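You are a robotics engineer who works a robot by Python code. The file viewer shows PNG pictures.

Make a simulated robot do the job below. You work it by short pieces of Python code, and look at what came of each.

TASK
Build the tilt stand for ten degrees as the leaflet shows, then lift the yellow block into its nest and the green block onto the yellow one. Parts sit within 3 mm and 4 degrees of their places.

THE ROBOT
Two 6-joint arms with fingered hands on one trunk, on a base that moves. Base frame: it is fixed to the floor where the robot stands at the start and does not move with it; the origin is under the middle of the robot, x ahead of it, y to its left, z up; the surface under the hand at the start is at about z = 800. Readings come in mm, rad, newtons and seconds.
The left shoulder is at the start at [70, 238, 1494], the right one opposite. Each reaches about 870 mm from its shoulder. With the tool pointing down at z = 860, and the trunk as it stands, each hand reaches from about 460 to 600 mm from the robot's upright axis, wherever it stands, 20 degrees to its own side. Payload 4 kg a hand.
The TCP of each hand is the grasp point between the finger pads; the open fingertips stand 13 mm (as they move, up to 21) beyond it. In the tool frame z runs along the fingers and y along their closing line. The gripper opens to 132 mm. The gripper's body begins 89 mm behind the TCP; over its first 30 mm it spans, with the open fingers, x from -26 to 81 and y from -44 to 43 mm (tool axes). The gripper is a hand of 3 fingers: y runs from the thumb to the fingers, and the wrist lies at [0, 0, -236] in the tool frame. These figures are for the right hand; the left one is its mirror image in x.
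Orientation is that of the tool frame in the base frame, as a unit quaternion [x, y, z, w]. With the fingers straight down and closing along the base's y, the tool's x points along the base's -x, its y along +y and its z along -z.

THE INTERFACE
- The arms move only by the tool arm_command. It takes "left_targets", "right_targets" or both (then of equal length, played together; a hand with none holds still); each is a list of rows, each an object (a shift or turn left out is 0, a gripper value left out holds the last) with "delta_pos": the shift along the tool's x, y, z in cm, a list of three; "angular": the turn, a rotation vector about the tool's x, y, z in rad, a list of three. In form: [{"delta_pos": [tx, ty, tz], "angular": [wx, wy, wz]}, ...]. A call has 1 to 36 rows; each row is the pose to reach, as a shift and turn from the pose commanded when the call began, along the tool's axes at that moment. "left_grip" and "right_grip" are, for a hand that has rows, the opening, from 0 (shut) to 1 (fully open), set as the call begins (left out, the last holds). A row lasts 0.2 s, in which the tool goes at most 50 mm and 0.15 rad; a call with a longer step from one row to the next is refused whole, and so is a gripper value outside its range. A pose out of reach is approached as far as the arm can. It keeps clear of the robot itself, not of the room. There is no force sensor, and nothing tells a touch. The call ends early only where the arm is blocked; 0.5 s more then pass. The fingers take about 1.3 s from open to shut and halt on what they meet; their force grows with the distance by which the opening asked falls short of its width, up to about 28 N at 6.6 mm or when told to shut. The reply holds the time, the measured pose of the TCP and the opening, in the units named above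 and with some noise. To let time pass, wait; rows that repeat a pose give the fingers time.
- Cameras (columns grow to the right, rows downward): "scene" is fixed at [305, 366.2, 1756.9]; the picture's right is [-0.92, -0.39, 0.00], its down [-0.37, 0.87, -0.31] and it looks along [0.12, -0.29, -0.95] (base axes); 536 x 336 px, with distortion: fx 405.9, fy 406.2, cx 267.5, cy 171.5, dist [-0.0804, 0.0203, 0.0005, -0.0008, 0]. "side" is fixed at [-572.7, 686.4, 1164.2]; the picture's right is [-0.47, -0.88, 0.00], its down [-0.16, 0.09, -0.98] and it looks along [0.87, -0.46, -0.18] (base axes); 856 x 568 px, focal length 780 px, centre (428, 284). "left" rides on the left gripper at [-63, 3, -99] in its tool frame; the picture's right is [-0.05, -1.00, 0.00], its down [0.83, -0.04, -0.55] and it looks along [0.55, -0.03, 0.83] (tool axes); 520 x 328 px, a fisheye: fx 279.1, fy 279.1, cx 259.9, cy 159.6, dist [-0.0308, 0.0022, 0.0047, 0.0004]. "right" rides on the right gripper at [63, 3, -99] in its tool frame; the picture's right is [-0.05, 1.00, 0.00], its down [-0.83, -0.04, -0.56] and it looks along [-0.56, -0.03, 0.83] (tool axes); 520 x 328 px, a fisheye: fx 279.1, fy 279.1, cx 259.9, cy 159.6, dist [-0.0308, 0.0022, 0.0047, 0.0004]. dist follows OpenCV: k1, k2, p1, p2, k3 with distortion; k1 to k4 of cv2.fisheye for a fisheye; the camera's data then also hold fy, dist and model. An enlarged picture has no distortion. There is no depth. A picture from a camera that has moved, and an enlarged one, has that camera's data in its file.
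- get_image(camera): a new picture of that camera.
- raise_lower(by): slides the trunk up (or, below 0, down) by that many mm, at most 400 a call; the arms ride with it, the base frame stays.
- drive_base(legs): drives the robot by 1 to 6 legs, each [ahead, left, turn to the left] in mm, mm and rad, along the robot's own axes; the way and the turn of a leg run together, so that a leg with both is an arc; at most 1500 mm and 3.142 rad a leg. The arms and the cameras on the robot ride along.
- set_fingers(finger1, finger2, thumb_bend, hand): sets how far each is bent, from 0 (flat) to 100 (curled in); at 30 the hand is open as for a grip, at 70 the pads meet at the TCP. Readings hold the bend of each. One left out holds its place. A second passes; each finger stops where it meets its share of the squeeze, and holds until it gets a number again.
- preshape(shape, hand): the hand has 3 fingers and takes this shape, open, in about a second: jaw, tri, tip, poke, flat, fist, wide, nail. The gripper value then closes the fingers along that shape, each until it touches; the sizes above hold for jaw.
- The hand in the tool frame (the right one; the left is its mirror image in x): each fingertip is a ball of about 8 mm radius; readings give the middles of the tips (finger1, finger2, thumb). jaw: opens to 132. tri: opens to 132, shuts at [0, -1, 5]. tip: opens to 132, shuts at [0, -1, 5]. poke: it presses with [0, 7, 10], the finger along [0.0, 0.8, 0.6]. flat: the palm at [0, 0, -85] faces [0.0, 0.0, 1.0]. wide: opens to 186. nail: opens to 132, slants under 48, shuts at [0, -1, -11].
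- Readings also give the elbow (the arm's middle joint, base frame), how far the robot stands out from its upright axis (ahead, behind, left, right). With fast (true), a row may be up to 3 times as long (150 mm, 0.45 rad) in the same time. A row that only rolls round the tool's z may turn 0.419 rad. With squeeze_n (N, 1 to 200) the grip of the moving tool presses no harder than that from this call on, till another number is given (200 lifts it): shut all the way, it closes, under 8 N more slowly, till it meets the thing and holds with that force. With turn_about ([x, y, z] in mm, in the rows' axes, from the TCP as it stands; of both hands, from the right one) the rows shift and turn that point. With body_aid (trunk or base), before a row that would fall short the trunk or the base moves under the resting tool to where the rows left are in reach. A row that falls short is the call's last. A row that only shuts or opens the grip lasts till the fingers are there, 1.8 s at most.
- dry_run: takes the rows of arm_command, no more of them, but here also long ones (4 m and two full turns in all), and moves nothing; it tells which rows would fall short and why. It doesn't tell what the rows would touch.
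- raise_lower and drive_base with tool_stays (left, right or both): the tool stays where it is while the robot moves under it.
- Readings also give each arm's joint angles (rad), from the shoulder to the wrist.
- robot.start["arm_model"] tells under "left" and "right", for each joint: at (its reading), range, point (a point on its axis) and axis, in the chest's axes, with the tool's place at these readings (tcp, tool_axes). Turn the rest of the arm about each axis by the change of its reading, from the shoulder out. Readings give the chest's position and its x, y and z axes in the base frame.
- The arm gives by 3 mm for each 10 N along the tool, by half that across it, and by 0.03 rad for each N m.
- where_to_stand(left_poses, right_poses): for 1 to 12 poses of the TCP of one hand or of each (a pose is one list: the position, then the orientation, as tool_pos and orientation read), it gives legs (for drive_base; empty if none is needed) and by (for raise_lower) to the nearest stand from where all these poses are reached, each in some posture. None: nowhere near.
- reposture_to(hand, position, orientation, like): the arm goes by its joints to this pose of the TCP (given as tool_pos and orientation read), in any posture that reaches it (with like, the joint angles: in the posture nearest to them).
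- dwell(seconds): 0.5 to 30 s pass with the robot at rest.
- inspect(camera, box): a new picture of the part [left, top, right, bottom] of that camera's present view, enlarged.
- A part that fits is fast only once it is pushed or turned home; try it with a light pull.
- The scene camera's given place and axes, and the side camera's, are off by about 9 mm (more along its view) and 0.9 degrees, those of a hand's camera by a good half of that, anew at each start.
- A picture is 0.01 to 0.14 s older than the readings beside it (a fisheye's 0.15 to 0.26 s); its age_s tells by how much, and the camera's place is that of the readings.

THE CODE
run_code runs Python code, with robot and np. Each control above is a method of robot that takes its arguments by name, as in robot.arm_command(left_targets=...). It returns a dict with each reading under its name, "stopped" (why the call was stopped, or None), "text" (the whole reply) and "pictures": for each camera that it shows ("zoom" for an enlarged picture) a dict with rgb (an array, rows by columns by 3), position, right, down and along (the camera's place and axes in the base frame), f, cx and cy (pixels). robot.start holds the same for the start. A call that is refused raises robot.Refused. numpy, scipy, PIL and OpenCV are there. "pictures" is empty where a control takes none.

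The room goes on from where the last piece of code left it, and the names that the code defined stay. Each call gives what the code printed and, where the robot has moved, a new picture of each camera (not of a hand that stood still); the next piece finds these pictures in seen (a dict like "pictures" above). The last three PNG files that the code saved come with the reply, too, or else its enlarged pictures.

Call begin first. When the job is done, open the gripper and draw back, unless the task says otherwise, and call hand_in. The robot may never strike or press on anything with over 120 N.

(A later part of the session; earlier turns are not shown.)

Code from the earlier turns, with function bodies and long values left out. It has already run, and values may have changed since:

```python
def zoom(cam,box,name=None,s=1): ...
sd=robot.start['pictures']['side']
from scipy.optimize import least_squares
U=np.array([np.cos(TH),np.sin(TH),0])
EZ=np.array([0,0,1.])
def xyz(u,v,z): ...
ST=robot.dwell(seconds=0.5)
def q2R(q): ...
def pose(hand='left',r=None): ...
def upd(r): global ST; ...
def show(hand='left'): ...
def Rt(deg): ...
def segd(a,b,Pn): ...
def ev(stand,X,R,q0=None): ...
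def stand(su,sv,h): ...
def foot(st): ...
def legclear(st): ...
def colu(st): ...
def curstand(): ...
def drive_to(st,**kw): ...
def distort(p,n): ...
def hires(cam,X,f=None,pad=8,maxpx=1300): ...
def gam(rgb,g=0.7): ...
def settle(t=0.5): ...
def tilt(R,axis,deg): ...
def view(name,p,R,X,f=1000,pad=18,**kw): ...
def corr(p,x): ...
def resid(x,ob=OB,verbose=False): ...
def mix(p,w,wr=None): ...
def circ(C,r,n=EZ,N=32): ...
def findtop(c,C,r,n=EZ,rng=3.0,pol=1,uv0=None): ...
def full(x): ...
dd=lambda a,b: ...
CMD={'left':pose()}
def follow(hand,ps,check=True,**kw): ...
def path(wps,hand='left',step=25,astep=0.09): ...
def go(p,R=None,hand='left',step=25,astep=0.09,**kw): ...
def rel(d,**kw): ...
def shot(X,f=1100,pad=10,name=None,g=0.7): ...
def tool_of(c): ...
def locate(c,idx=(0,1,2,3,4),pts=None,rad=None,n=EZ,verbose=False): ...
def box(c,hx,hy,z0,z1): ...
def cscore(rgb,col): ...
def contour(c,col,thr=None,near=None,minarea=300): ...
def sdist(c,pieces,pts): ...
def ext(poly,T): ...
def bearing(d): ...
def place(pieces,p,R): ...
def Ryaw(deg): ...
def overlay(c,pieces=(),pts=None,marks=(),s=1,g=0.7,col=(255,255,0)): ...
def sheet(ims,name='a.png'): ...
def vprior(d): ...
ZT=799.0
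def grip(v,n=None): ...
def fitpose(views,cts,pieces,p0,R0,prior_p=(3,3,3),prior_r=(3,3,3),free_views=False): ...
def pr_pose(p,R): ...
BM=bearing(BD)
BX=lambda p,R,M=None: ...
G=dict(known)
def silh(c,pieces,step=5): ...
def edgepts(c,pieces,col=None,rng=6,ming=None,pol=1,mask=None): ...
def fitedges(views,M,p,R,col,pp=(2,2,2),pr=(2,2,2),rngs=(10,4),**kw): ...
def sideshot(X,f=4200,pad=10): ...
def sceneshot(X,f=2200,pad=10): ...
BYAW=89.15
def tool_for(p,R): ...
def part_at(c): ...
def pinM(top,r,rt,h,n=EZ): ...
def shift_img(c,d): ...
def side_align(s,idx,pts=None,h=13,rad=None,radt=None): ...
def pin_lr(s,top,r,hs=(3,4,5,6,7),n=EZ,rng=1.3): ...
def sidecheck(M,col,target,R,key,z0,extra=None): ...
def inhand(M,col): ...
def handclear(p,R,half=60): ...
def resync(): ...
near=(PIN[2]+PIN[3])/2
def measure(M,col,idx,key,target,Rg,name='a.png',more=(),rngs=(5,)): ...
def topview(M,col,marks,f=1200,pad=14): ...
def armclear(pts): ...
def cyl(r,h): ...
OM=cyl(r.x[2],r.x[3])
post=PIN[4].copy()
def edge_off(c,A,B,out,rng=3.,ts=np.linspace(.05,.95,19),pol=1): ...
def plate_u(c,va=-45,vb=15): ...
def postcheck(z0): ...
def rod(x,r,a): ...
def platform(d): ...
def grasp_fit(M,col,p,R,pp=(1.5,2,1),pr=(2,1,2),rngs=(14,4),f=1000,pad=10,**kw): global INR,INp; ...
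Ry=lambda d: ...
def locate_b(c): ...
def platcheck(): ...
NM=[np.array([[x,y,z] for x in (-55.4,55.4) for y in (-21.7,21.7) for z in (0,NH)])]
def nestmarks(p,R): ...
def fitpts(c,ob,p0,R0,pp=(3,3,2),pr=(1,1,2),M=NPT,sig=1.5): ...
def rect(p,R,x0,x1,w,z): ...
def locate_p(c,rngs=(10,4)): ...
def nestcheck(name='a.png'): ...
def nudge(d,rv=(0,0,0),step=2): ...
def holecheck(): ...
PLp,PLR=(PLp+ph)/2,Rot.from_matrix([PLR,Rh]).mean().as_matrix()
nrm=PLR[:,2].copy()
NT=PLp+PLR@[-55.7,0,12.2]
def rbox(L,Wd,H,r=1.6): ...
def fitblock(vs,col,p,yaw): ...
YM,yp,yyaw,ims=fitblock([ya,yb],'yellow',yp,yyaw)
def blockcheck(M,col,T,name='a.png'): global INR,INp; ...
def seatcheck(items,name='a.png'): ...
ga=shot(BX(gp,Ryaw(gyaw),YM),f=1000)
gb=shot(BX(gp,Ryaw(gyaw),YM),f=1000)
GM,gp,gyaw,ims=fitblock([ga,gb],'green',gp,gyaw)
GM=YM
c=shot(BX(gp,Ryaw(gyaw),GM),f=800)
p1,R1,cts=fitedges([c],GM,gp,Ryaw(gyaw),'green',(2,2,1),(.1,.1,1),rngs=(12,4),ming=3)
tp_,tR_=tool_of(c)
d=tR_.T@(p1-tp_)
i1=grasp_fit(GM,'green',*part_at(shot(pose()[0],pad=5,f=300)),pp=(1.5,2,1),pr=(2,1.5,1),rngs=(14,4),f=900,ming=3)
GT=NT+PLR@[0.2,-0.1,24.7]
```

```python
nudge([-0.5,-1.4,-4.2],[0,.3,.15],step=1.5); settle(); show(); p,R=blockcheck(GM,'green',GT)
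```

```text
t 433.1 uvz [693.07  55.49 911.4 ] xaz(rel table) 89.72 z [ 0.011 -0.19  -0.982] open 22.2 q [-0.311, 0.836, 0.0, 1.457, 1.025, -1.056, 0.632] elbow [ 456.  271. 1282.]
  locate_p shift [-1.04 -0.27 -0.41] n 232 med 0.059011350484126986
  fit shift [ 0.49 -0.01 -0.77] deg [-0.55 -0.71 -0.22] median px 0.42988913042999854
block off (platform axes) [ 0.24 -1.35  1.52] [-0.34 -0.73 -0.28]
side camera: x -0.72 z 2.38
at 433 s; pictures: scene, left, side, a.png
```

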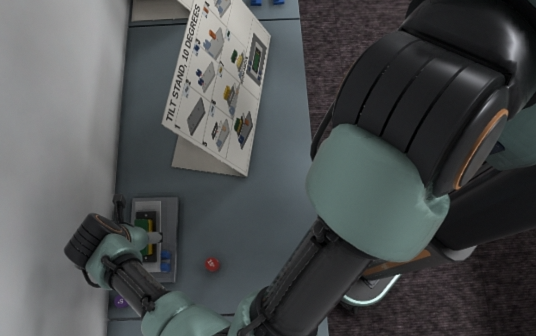

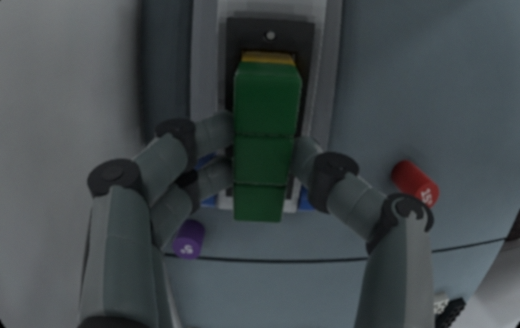

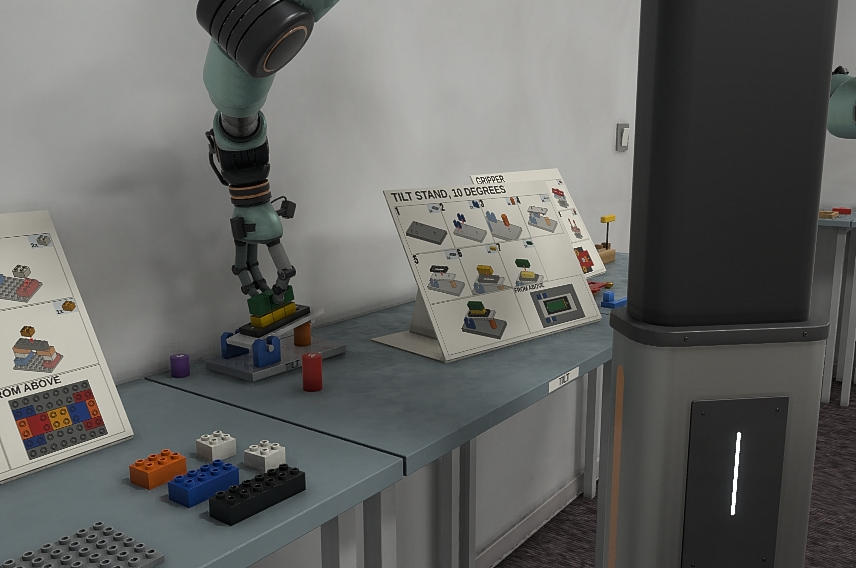

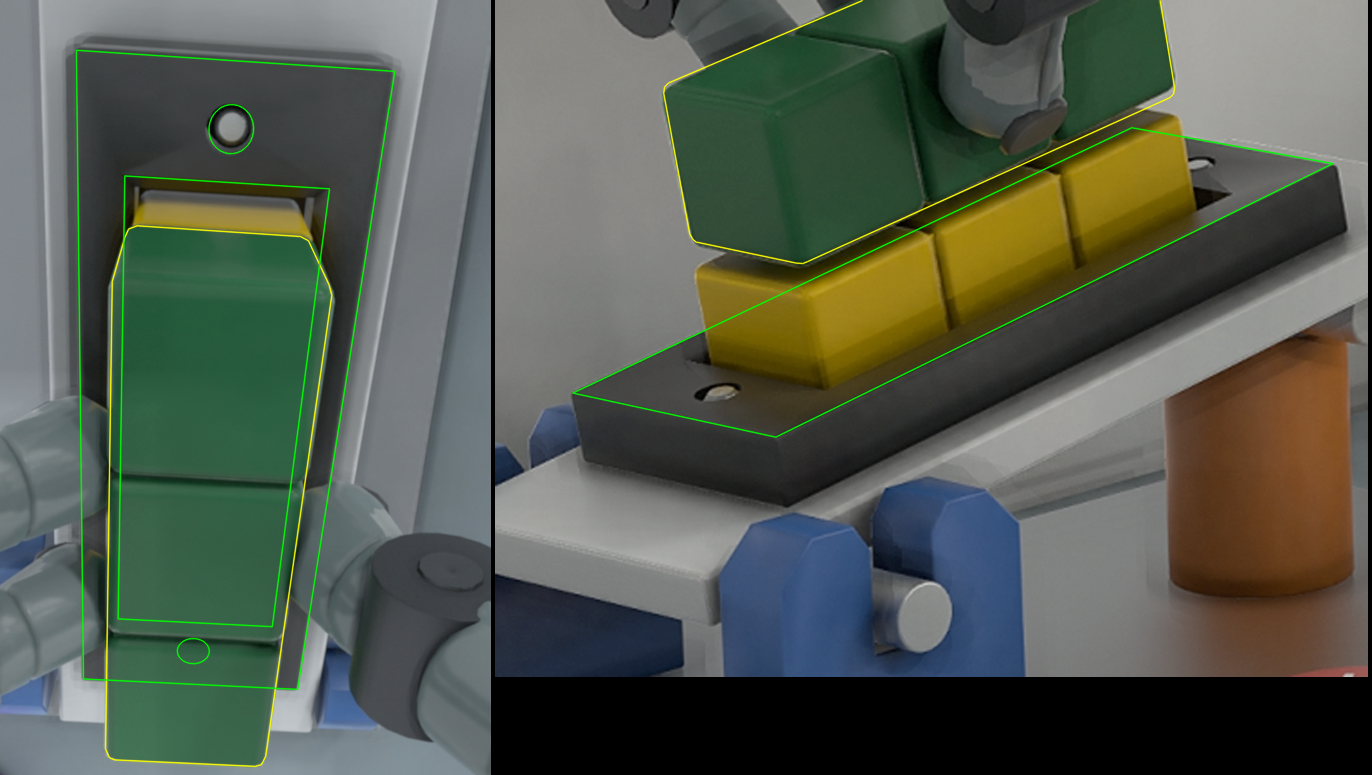

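```python
nudge([0.4,0.8,-0.6],[0,.2,0],step=1); nudge([0,0,-2.0],step=.8); settle(); show(); p,R=blockcheck(GM,'green',GT)
```

```text
t 436.0 uvz [691.18  56.19 907.7 ] xaz(rel table) 89.72 z [ 0.01 -0.2  -0.98] open 22.2 q [-0.309, 0.829, 0.0, 1.447, 1.033, -1.049, 0.618] elbow [ 454.  270. 1283.]
  locate_p shift [-0.27 -0.38  0.3 ] n 235 med 0.024930488985830834
  fit shift [ 0.83 -0.09 -0.44] deg [-0.94 -1.57 -0.13] median px 0.47898498529558253
block off (platform axes) [ 0.86 -0.73 -1.02] [-0.64 -1.   -0.2 ]
side camera: x -0.38 z 0.15
at 436 s; pictures: scene, side, a.png
```

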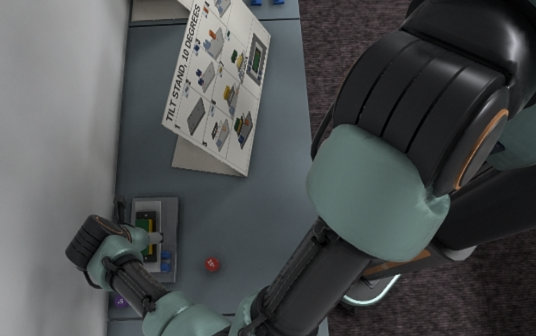

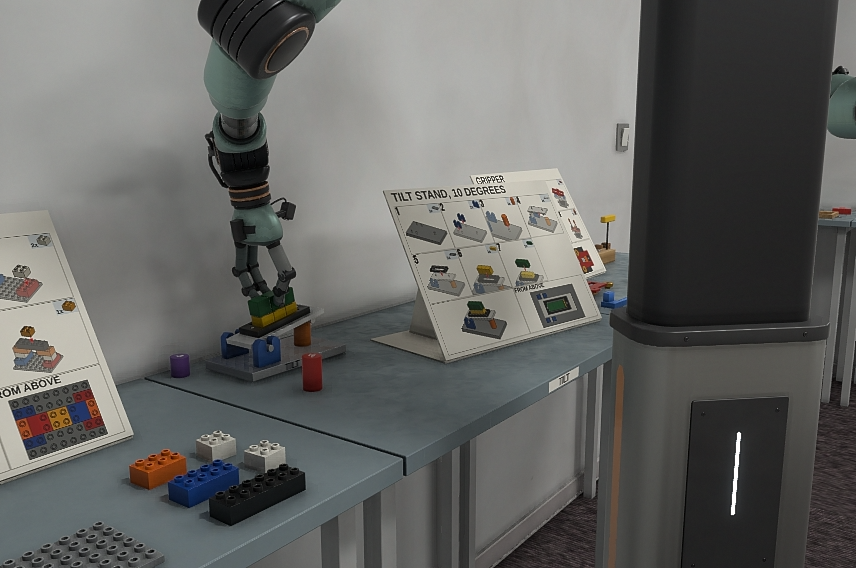

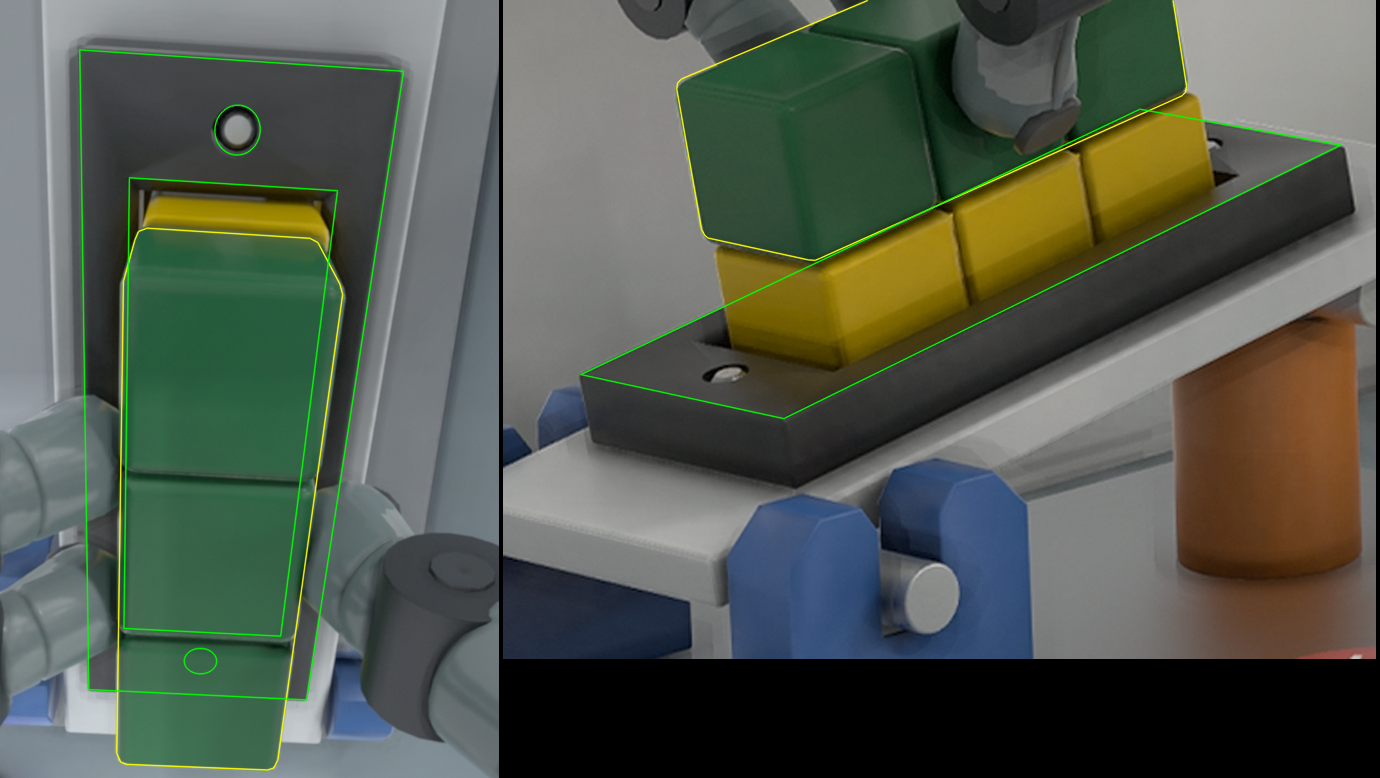

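```python
nudge([0,0,4.5],step=1.5); nudge([0,1.2,0],step=1); settle(); show(); p,R=blockcheck(GM,'green',GT)
s=sideshot(np.r_[BX(GT,PLR,GM),BX(NT,PLR,NM)],f=4680,pad=7); s=shift_img(s,[-1.3,-4.6])
def side_xy(s,M,col,T):
    e=np.zeros(2)
    for rng in (10,4):
        E=edgepts(s,place(M,T+s['right']*e[0]+nrm*e[1],PLR),col,rng,ming=6)
        e=least_squares(lambda e:sdist(s,place(M,T+s['right']*e[0]+nrm*e[1],PLR),E),e,loss='cauchy',f_scale=1).x
    return e
print('side right/up: green',side_xy(s,GM,'green',GT+nrm*4)+[0,4],'yellow',side_xy(s,YM,'yellow',NT))
```

```text
t 438.7 uvz [689.84  56.18 911.9 ] xaz(rel table) 89.72 z [ 0.01 -0.2  -0.98] open 22.2 q [-0.321, 0.843, 0.0, 1.464, 1.04, -1.045, 0.632] elbow [ 456.  274. 1282.]
  locate_p shift [-0.59 -0.74  0.11] n 231 med 0.0705557551017364
  fit shift [ 0.47  0.05 -0.48] deg [-0.54 -1.26 -0.12] median px 0.3191612447149055
block off (platform axes) [-0.04  0.6   2.37] [-0.25 -0.71 -0.18]
side camera: x -0.85 z 3.25
side right/up: green [1.21 3.79] yellow [0.86 0.32]
at 439 s; pictures: scene, left, side, a.png
```

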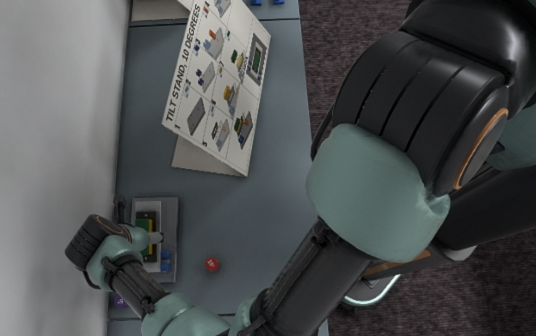

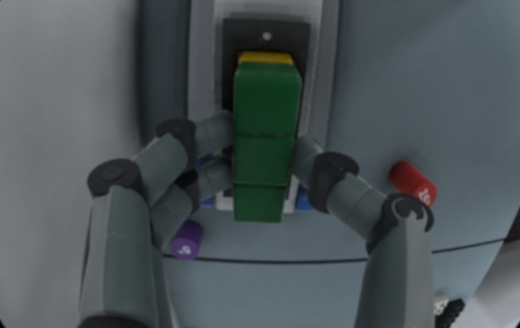

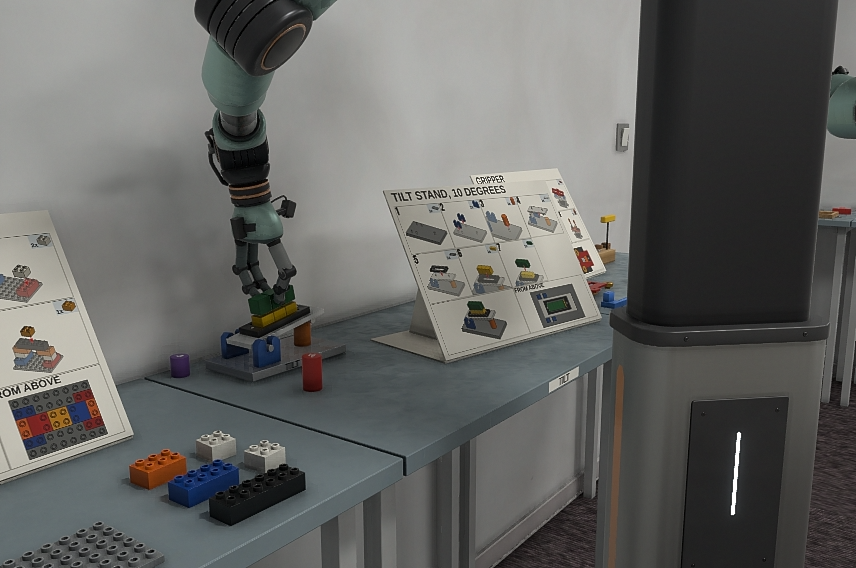

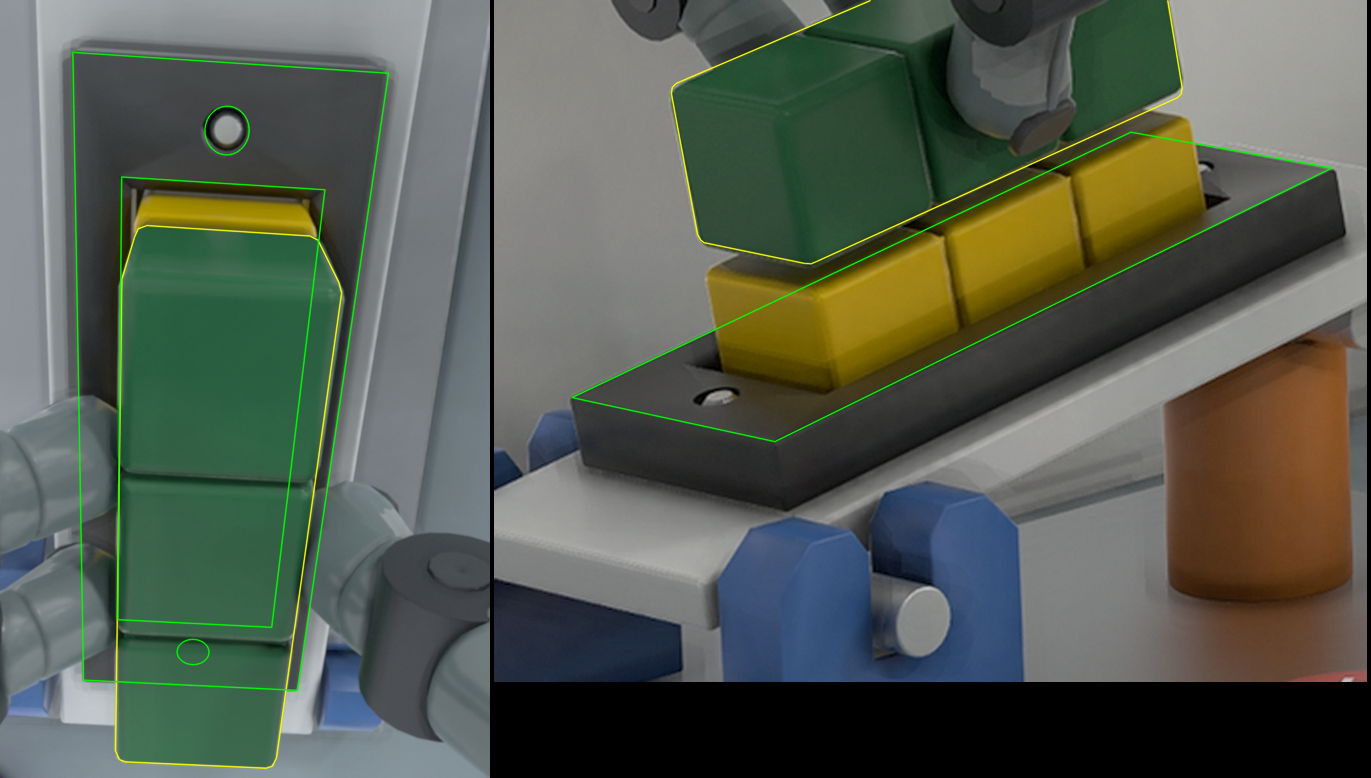

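```python
nudge([0.2,0,-3.4],step=.8); settle(); show()
s=sideshot(np.r_[BX(GT,PLR,GM),BX(NT,PLR,NM)],f=4680,pad=7); s=shift_img(s,[-1.3,-4.6])
eg,ey=side_xy(s,GM,'green',GT),side_xy(s,YM,'yellow',NT); print('side right/up: green',eg,'yellow',ey)
if eg[1]>1.2: nudge([0,0,-(eg[1]-.3)],step=.8); settle()
grip(46/132); settle(); rel(nrm*35,step=7); go(xyz(688,32,975),tilt(Rt(89.15),U,-8),left_grip=0.7); settle(); show()
out=seatcheck([(YM,'yellow',NT),(GM,'green',NT+nrm*24.7)])
```

```text
t 440.9 uvz [690.82  56.59 908.4 ] xaz(rel table) 89.72 z [ 0.01 -0.2  -0.98] open 22.2 q [-0.316, 0.831, 0.0, 1.454, 1.033, -1.045, 0.623] elbow [ 454.  272. 1279.]
side right/up: green [0.99 0.52] yellow [ 0.82 -0.03]
opening 45.3 [[-11.9, 30.7, 5.2], [11.5, 30.3, 5.3], [-0.3, -32.3, 4.1]]
t 446.2 uvz [686.84  34.28 976.4 ] xaz(rel table) 89.13 z [ 0.    -0.138 -0.99 ] open 90.8 q [-0.339, 0.972, 0.0, 1.682, 1.037, -1.189, 0.845] elbow [ 479.  284. 1313.]
  locate_p shift [-0.43  0.09 -0.75] n 366 med 0.2294210785135533
  fit shift [-1.25  0.06 -0.53] deg [ 0.8   0.26 -0.98] median px 0.28563521036208783
  fit shift [-1.26 -0.03 -0.5 ] deg [ 0.64  0.2  -1.05] median px 0.26868638947968293
yellow off (platform axes) [-1.26 -0.03 -0.5 ] [ 0.64  0.2  -1.05]
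  fit shift [0.22 0.95 0.37] deg [ 0.94 -0.37 -0.1 ] median px 0.8648924530867816
  fit shift [0.16 0.9  0.36] deg [ 0.84 -0.34 -0.1 ] median px 0.7166018120108859
green off (platform axes) [0.16 0.9  0.36] [ 0.84 -0.34 -0.1 ]
at 446 s; pictures: scene, left, side, a.png
```

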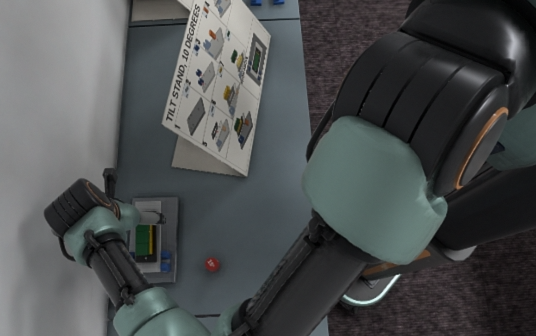

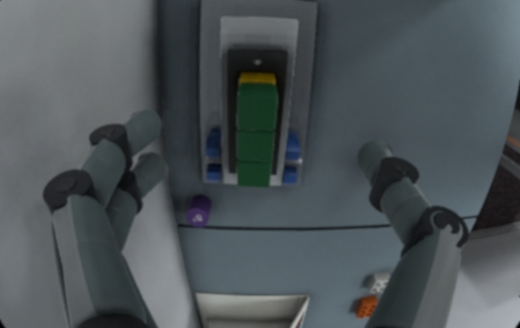

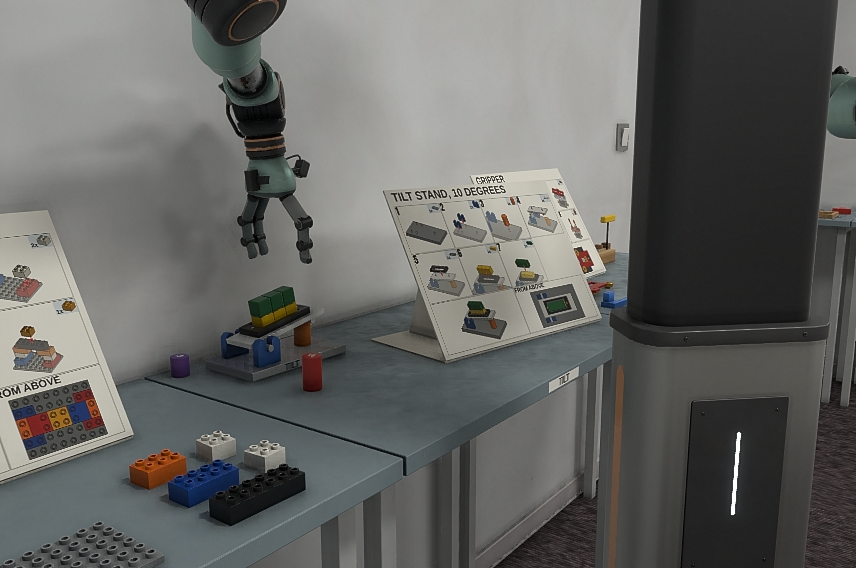

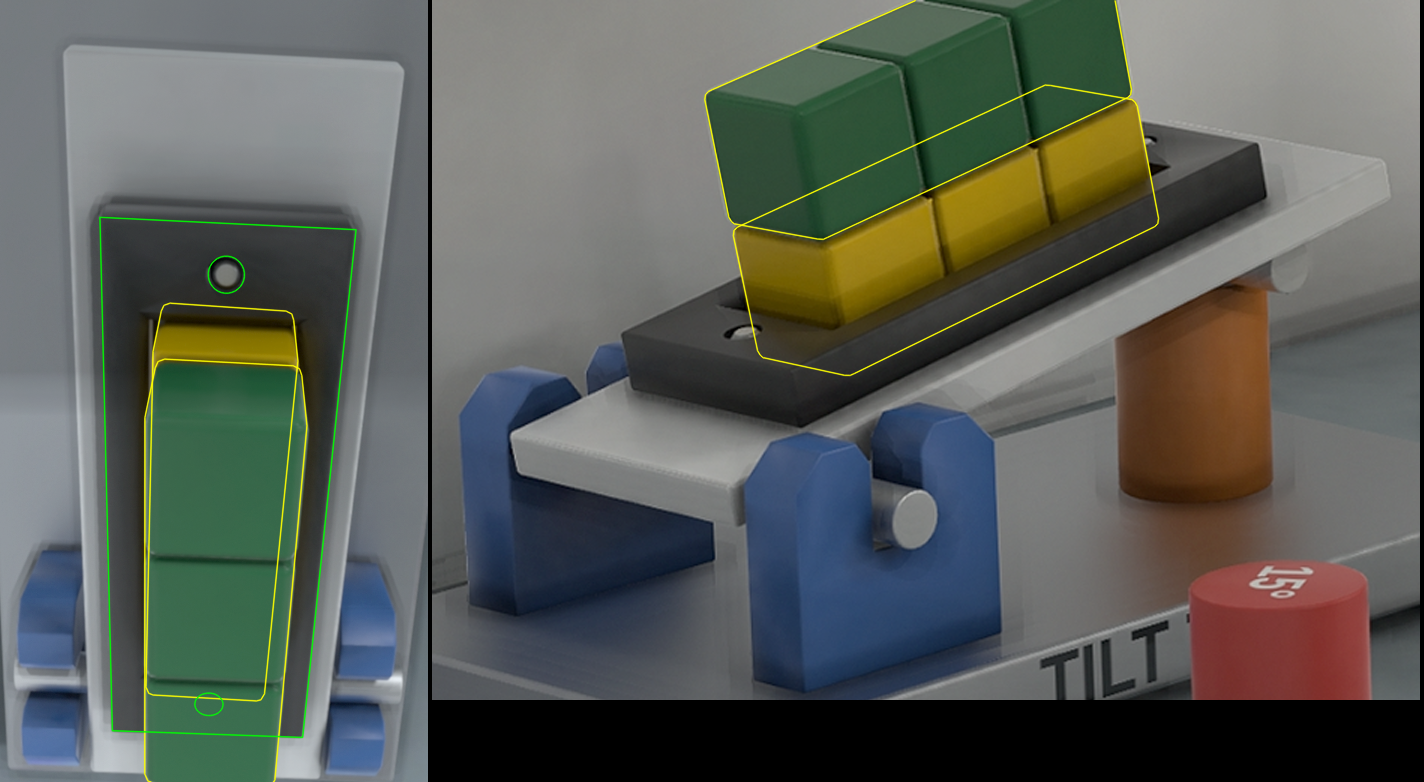

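```python
def sidestate():
    s=sideshot(np.r_[BX(GT,PLR,GM),BX(NT,PLR,NM)],f=4680,pad=7); s=shift_img(s,[-1.3,-4.6])
    print(ST['time'],'green',side_xy(s,GM,'green',GT),'yellow',side_xy(s,YM,'yellow',NT))
sidestate()
go(xyz(600,50,985),Rt(90),left_grip=1.0); go(xyz(450,60,975),Rt(90)); settle(); show(); sidestate()
settle(30); sidestate()
sidecheck(BM,'blue',near,Ryaw(BYAW),'near',1); sidecheck(OM,'orange',post,Ryaw(90),'post',1)
now=robot.get_image(camera='side')['pictures']['side']['rgb']
a=sd['rgb'][150:568,0:640]; b=now[150:568,0:640]
df=np.clip(np.abs(a.astype(int)-b.astype(int))*3,0,255).astype(np.uint8)
z=zoom('side',[195,275,355,395])['rgb']
sheet([df,z])
```

```text
446.2 green [0.71 0.4 ] yellow [ 0.94 -0.12]
t 451.4 uvz [451.66  59.42 976.4 ] xaz(rel table) 89.99 z [ 0.004  0.    -1.   ] open 131.9 q [-0.864, 0.717, 0.0, 2.302, 0.45, -1.33, 1.264] elbow [ 346.  344. 1313.]
451.4 green [0.72 0.41] yellow [ 0.94 -0.23]
481.4 green [0.73 0.41] yellow [ 0.99 -0.18]
side: right -0.02 up 0.86 med px 0.31
side: right 0.44 up 1.46 med px 0.24
at 481 s; pictures: scene, left, side, a.png
```

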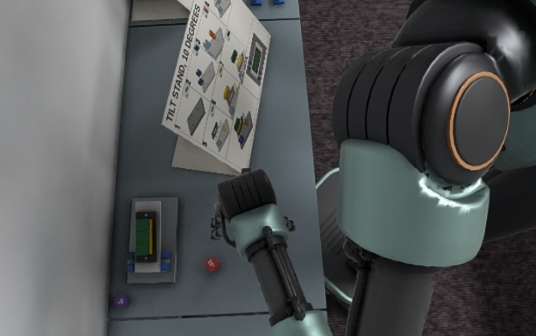

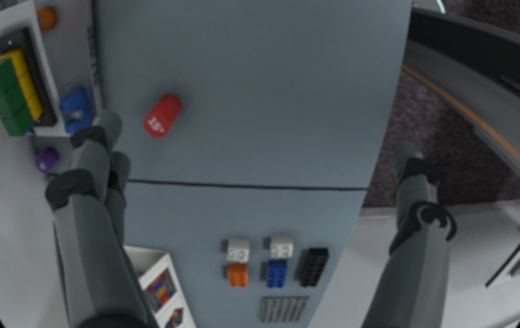

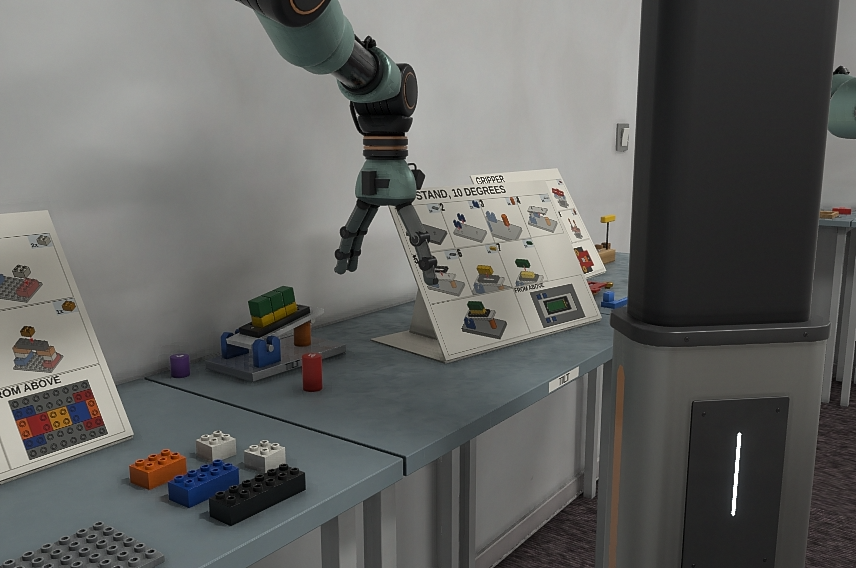

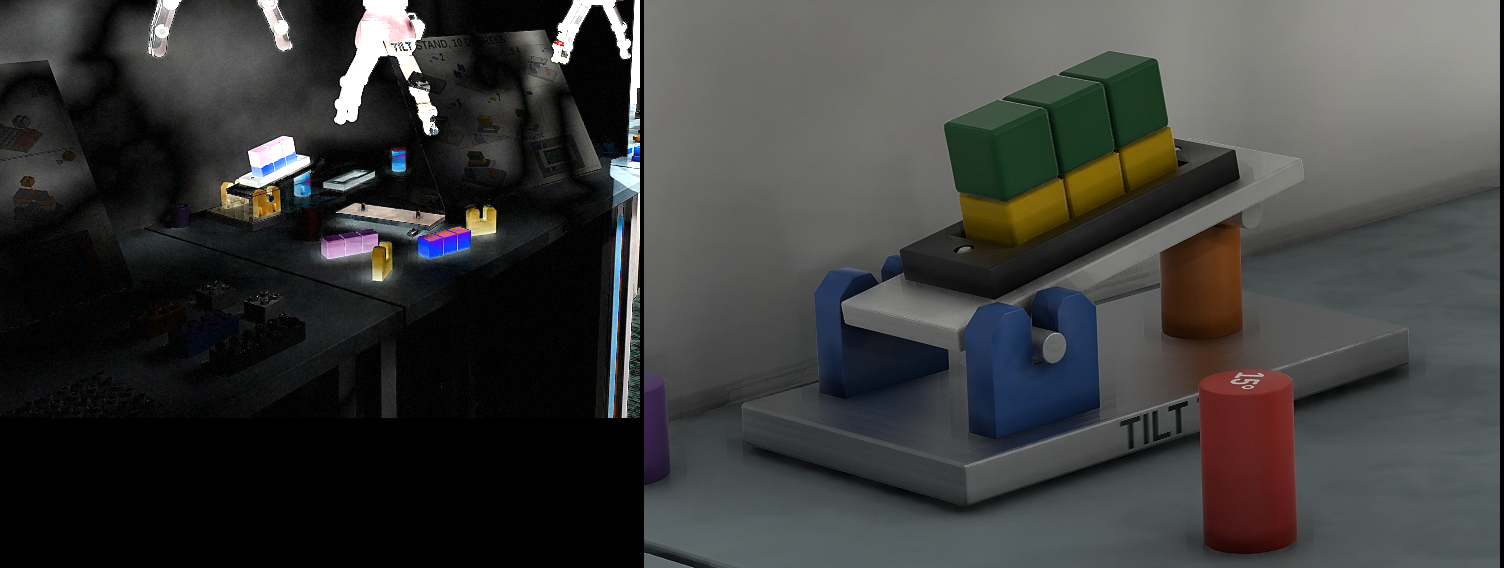

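```python
r=upd(robot.arm_command(right_targets=[{'delta_pos':[0,0,0],'angular':[0,0,0]}],right_grip=1.0)); settle(1)
print(ST['left_opening'],ST['right_opening'],r['stopped']); sidestate(); zoom('side',[195,275,355,395],'a')
```

```text
131.9 131.3 None
484.6 green [0.72 0.41] yellow [ 0.89 -0.15]
at 485 s; pictures: scene, right, side, a.png
```

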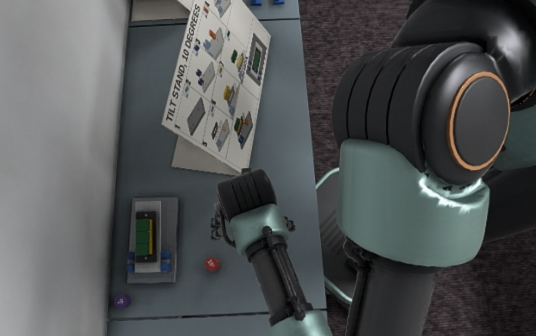

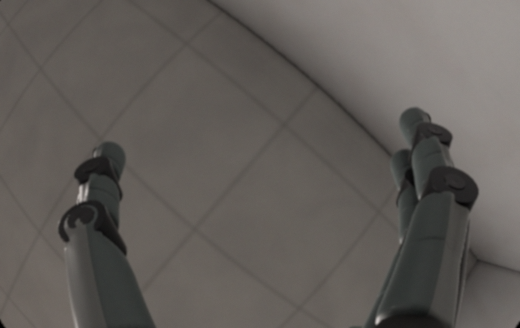

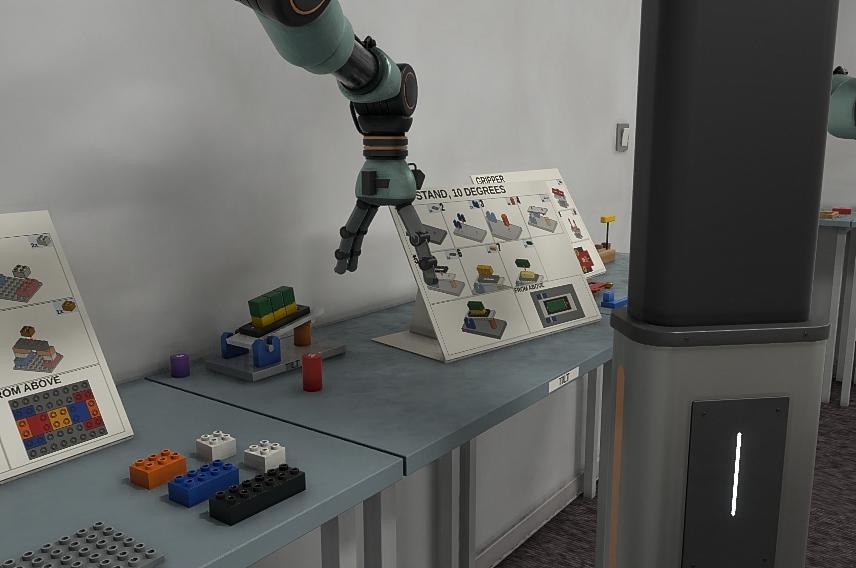

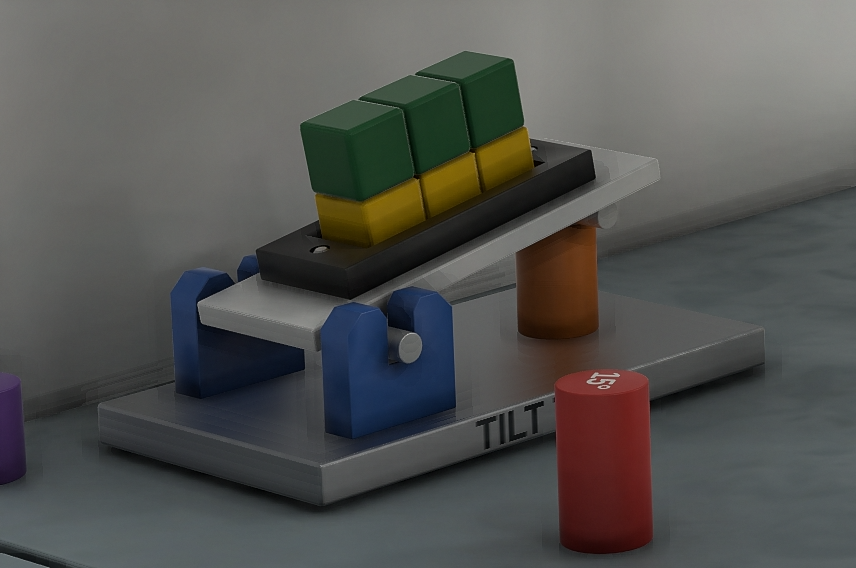

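Request:
hand_in()

```text
Handed in.
```

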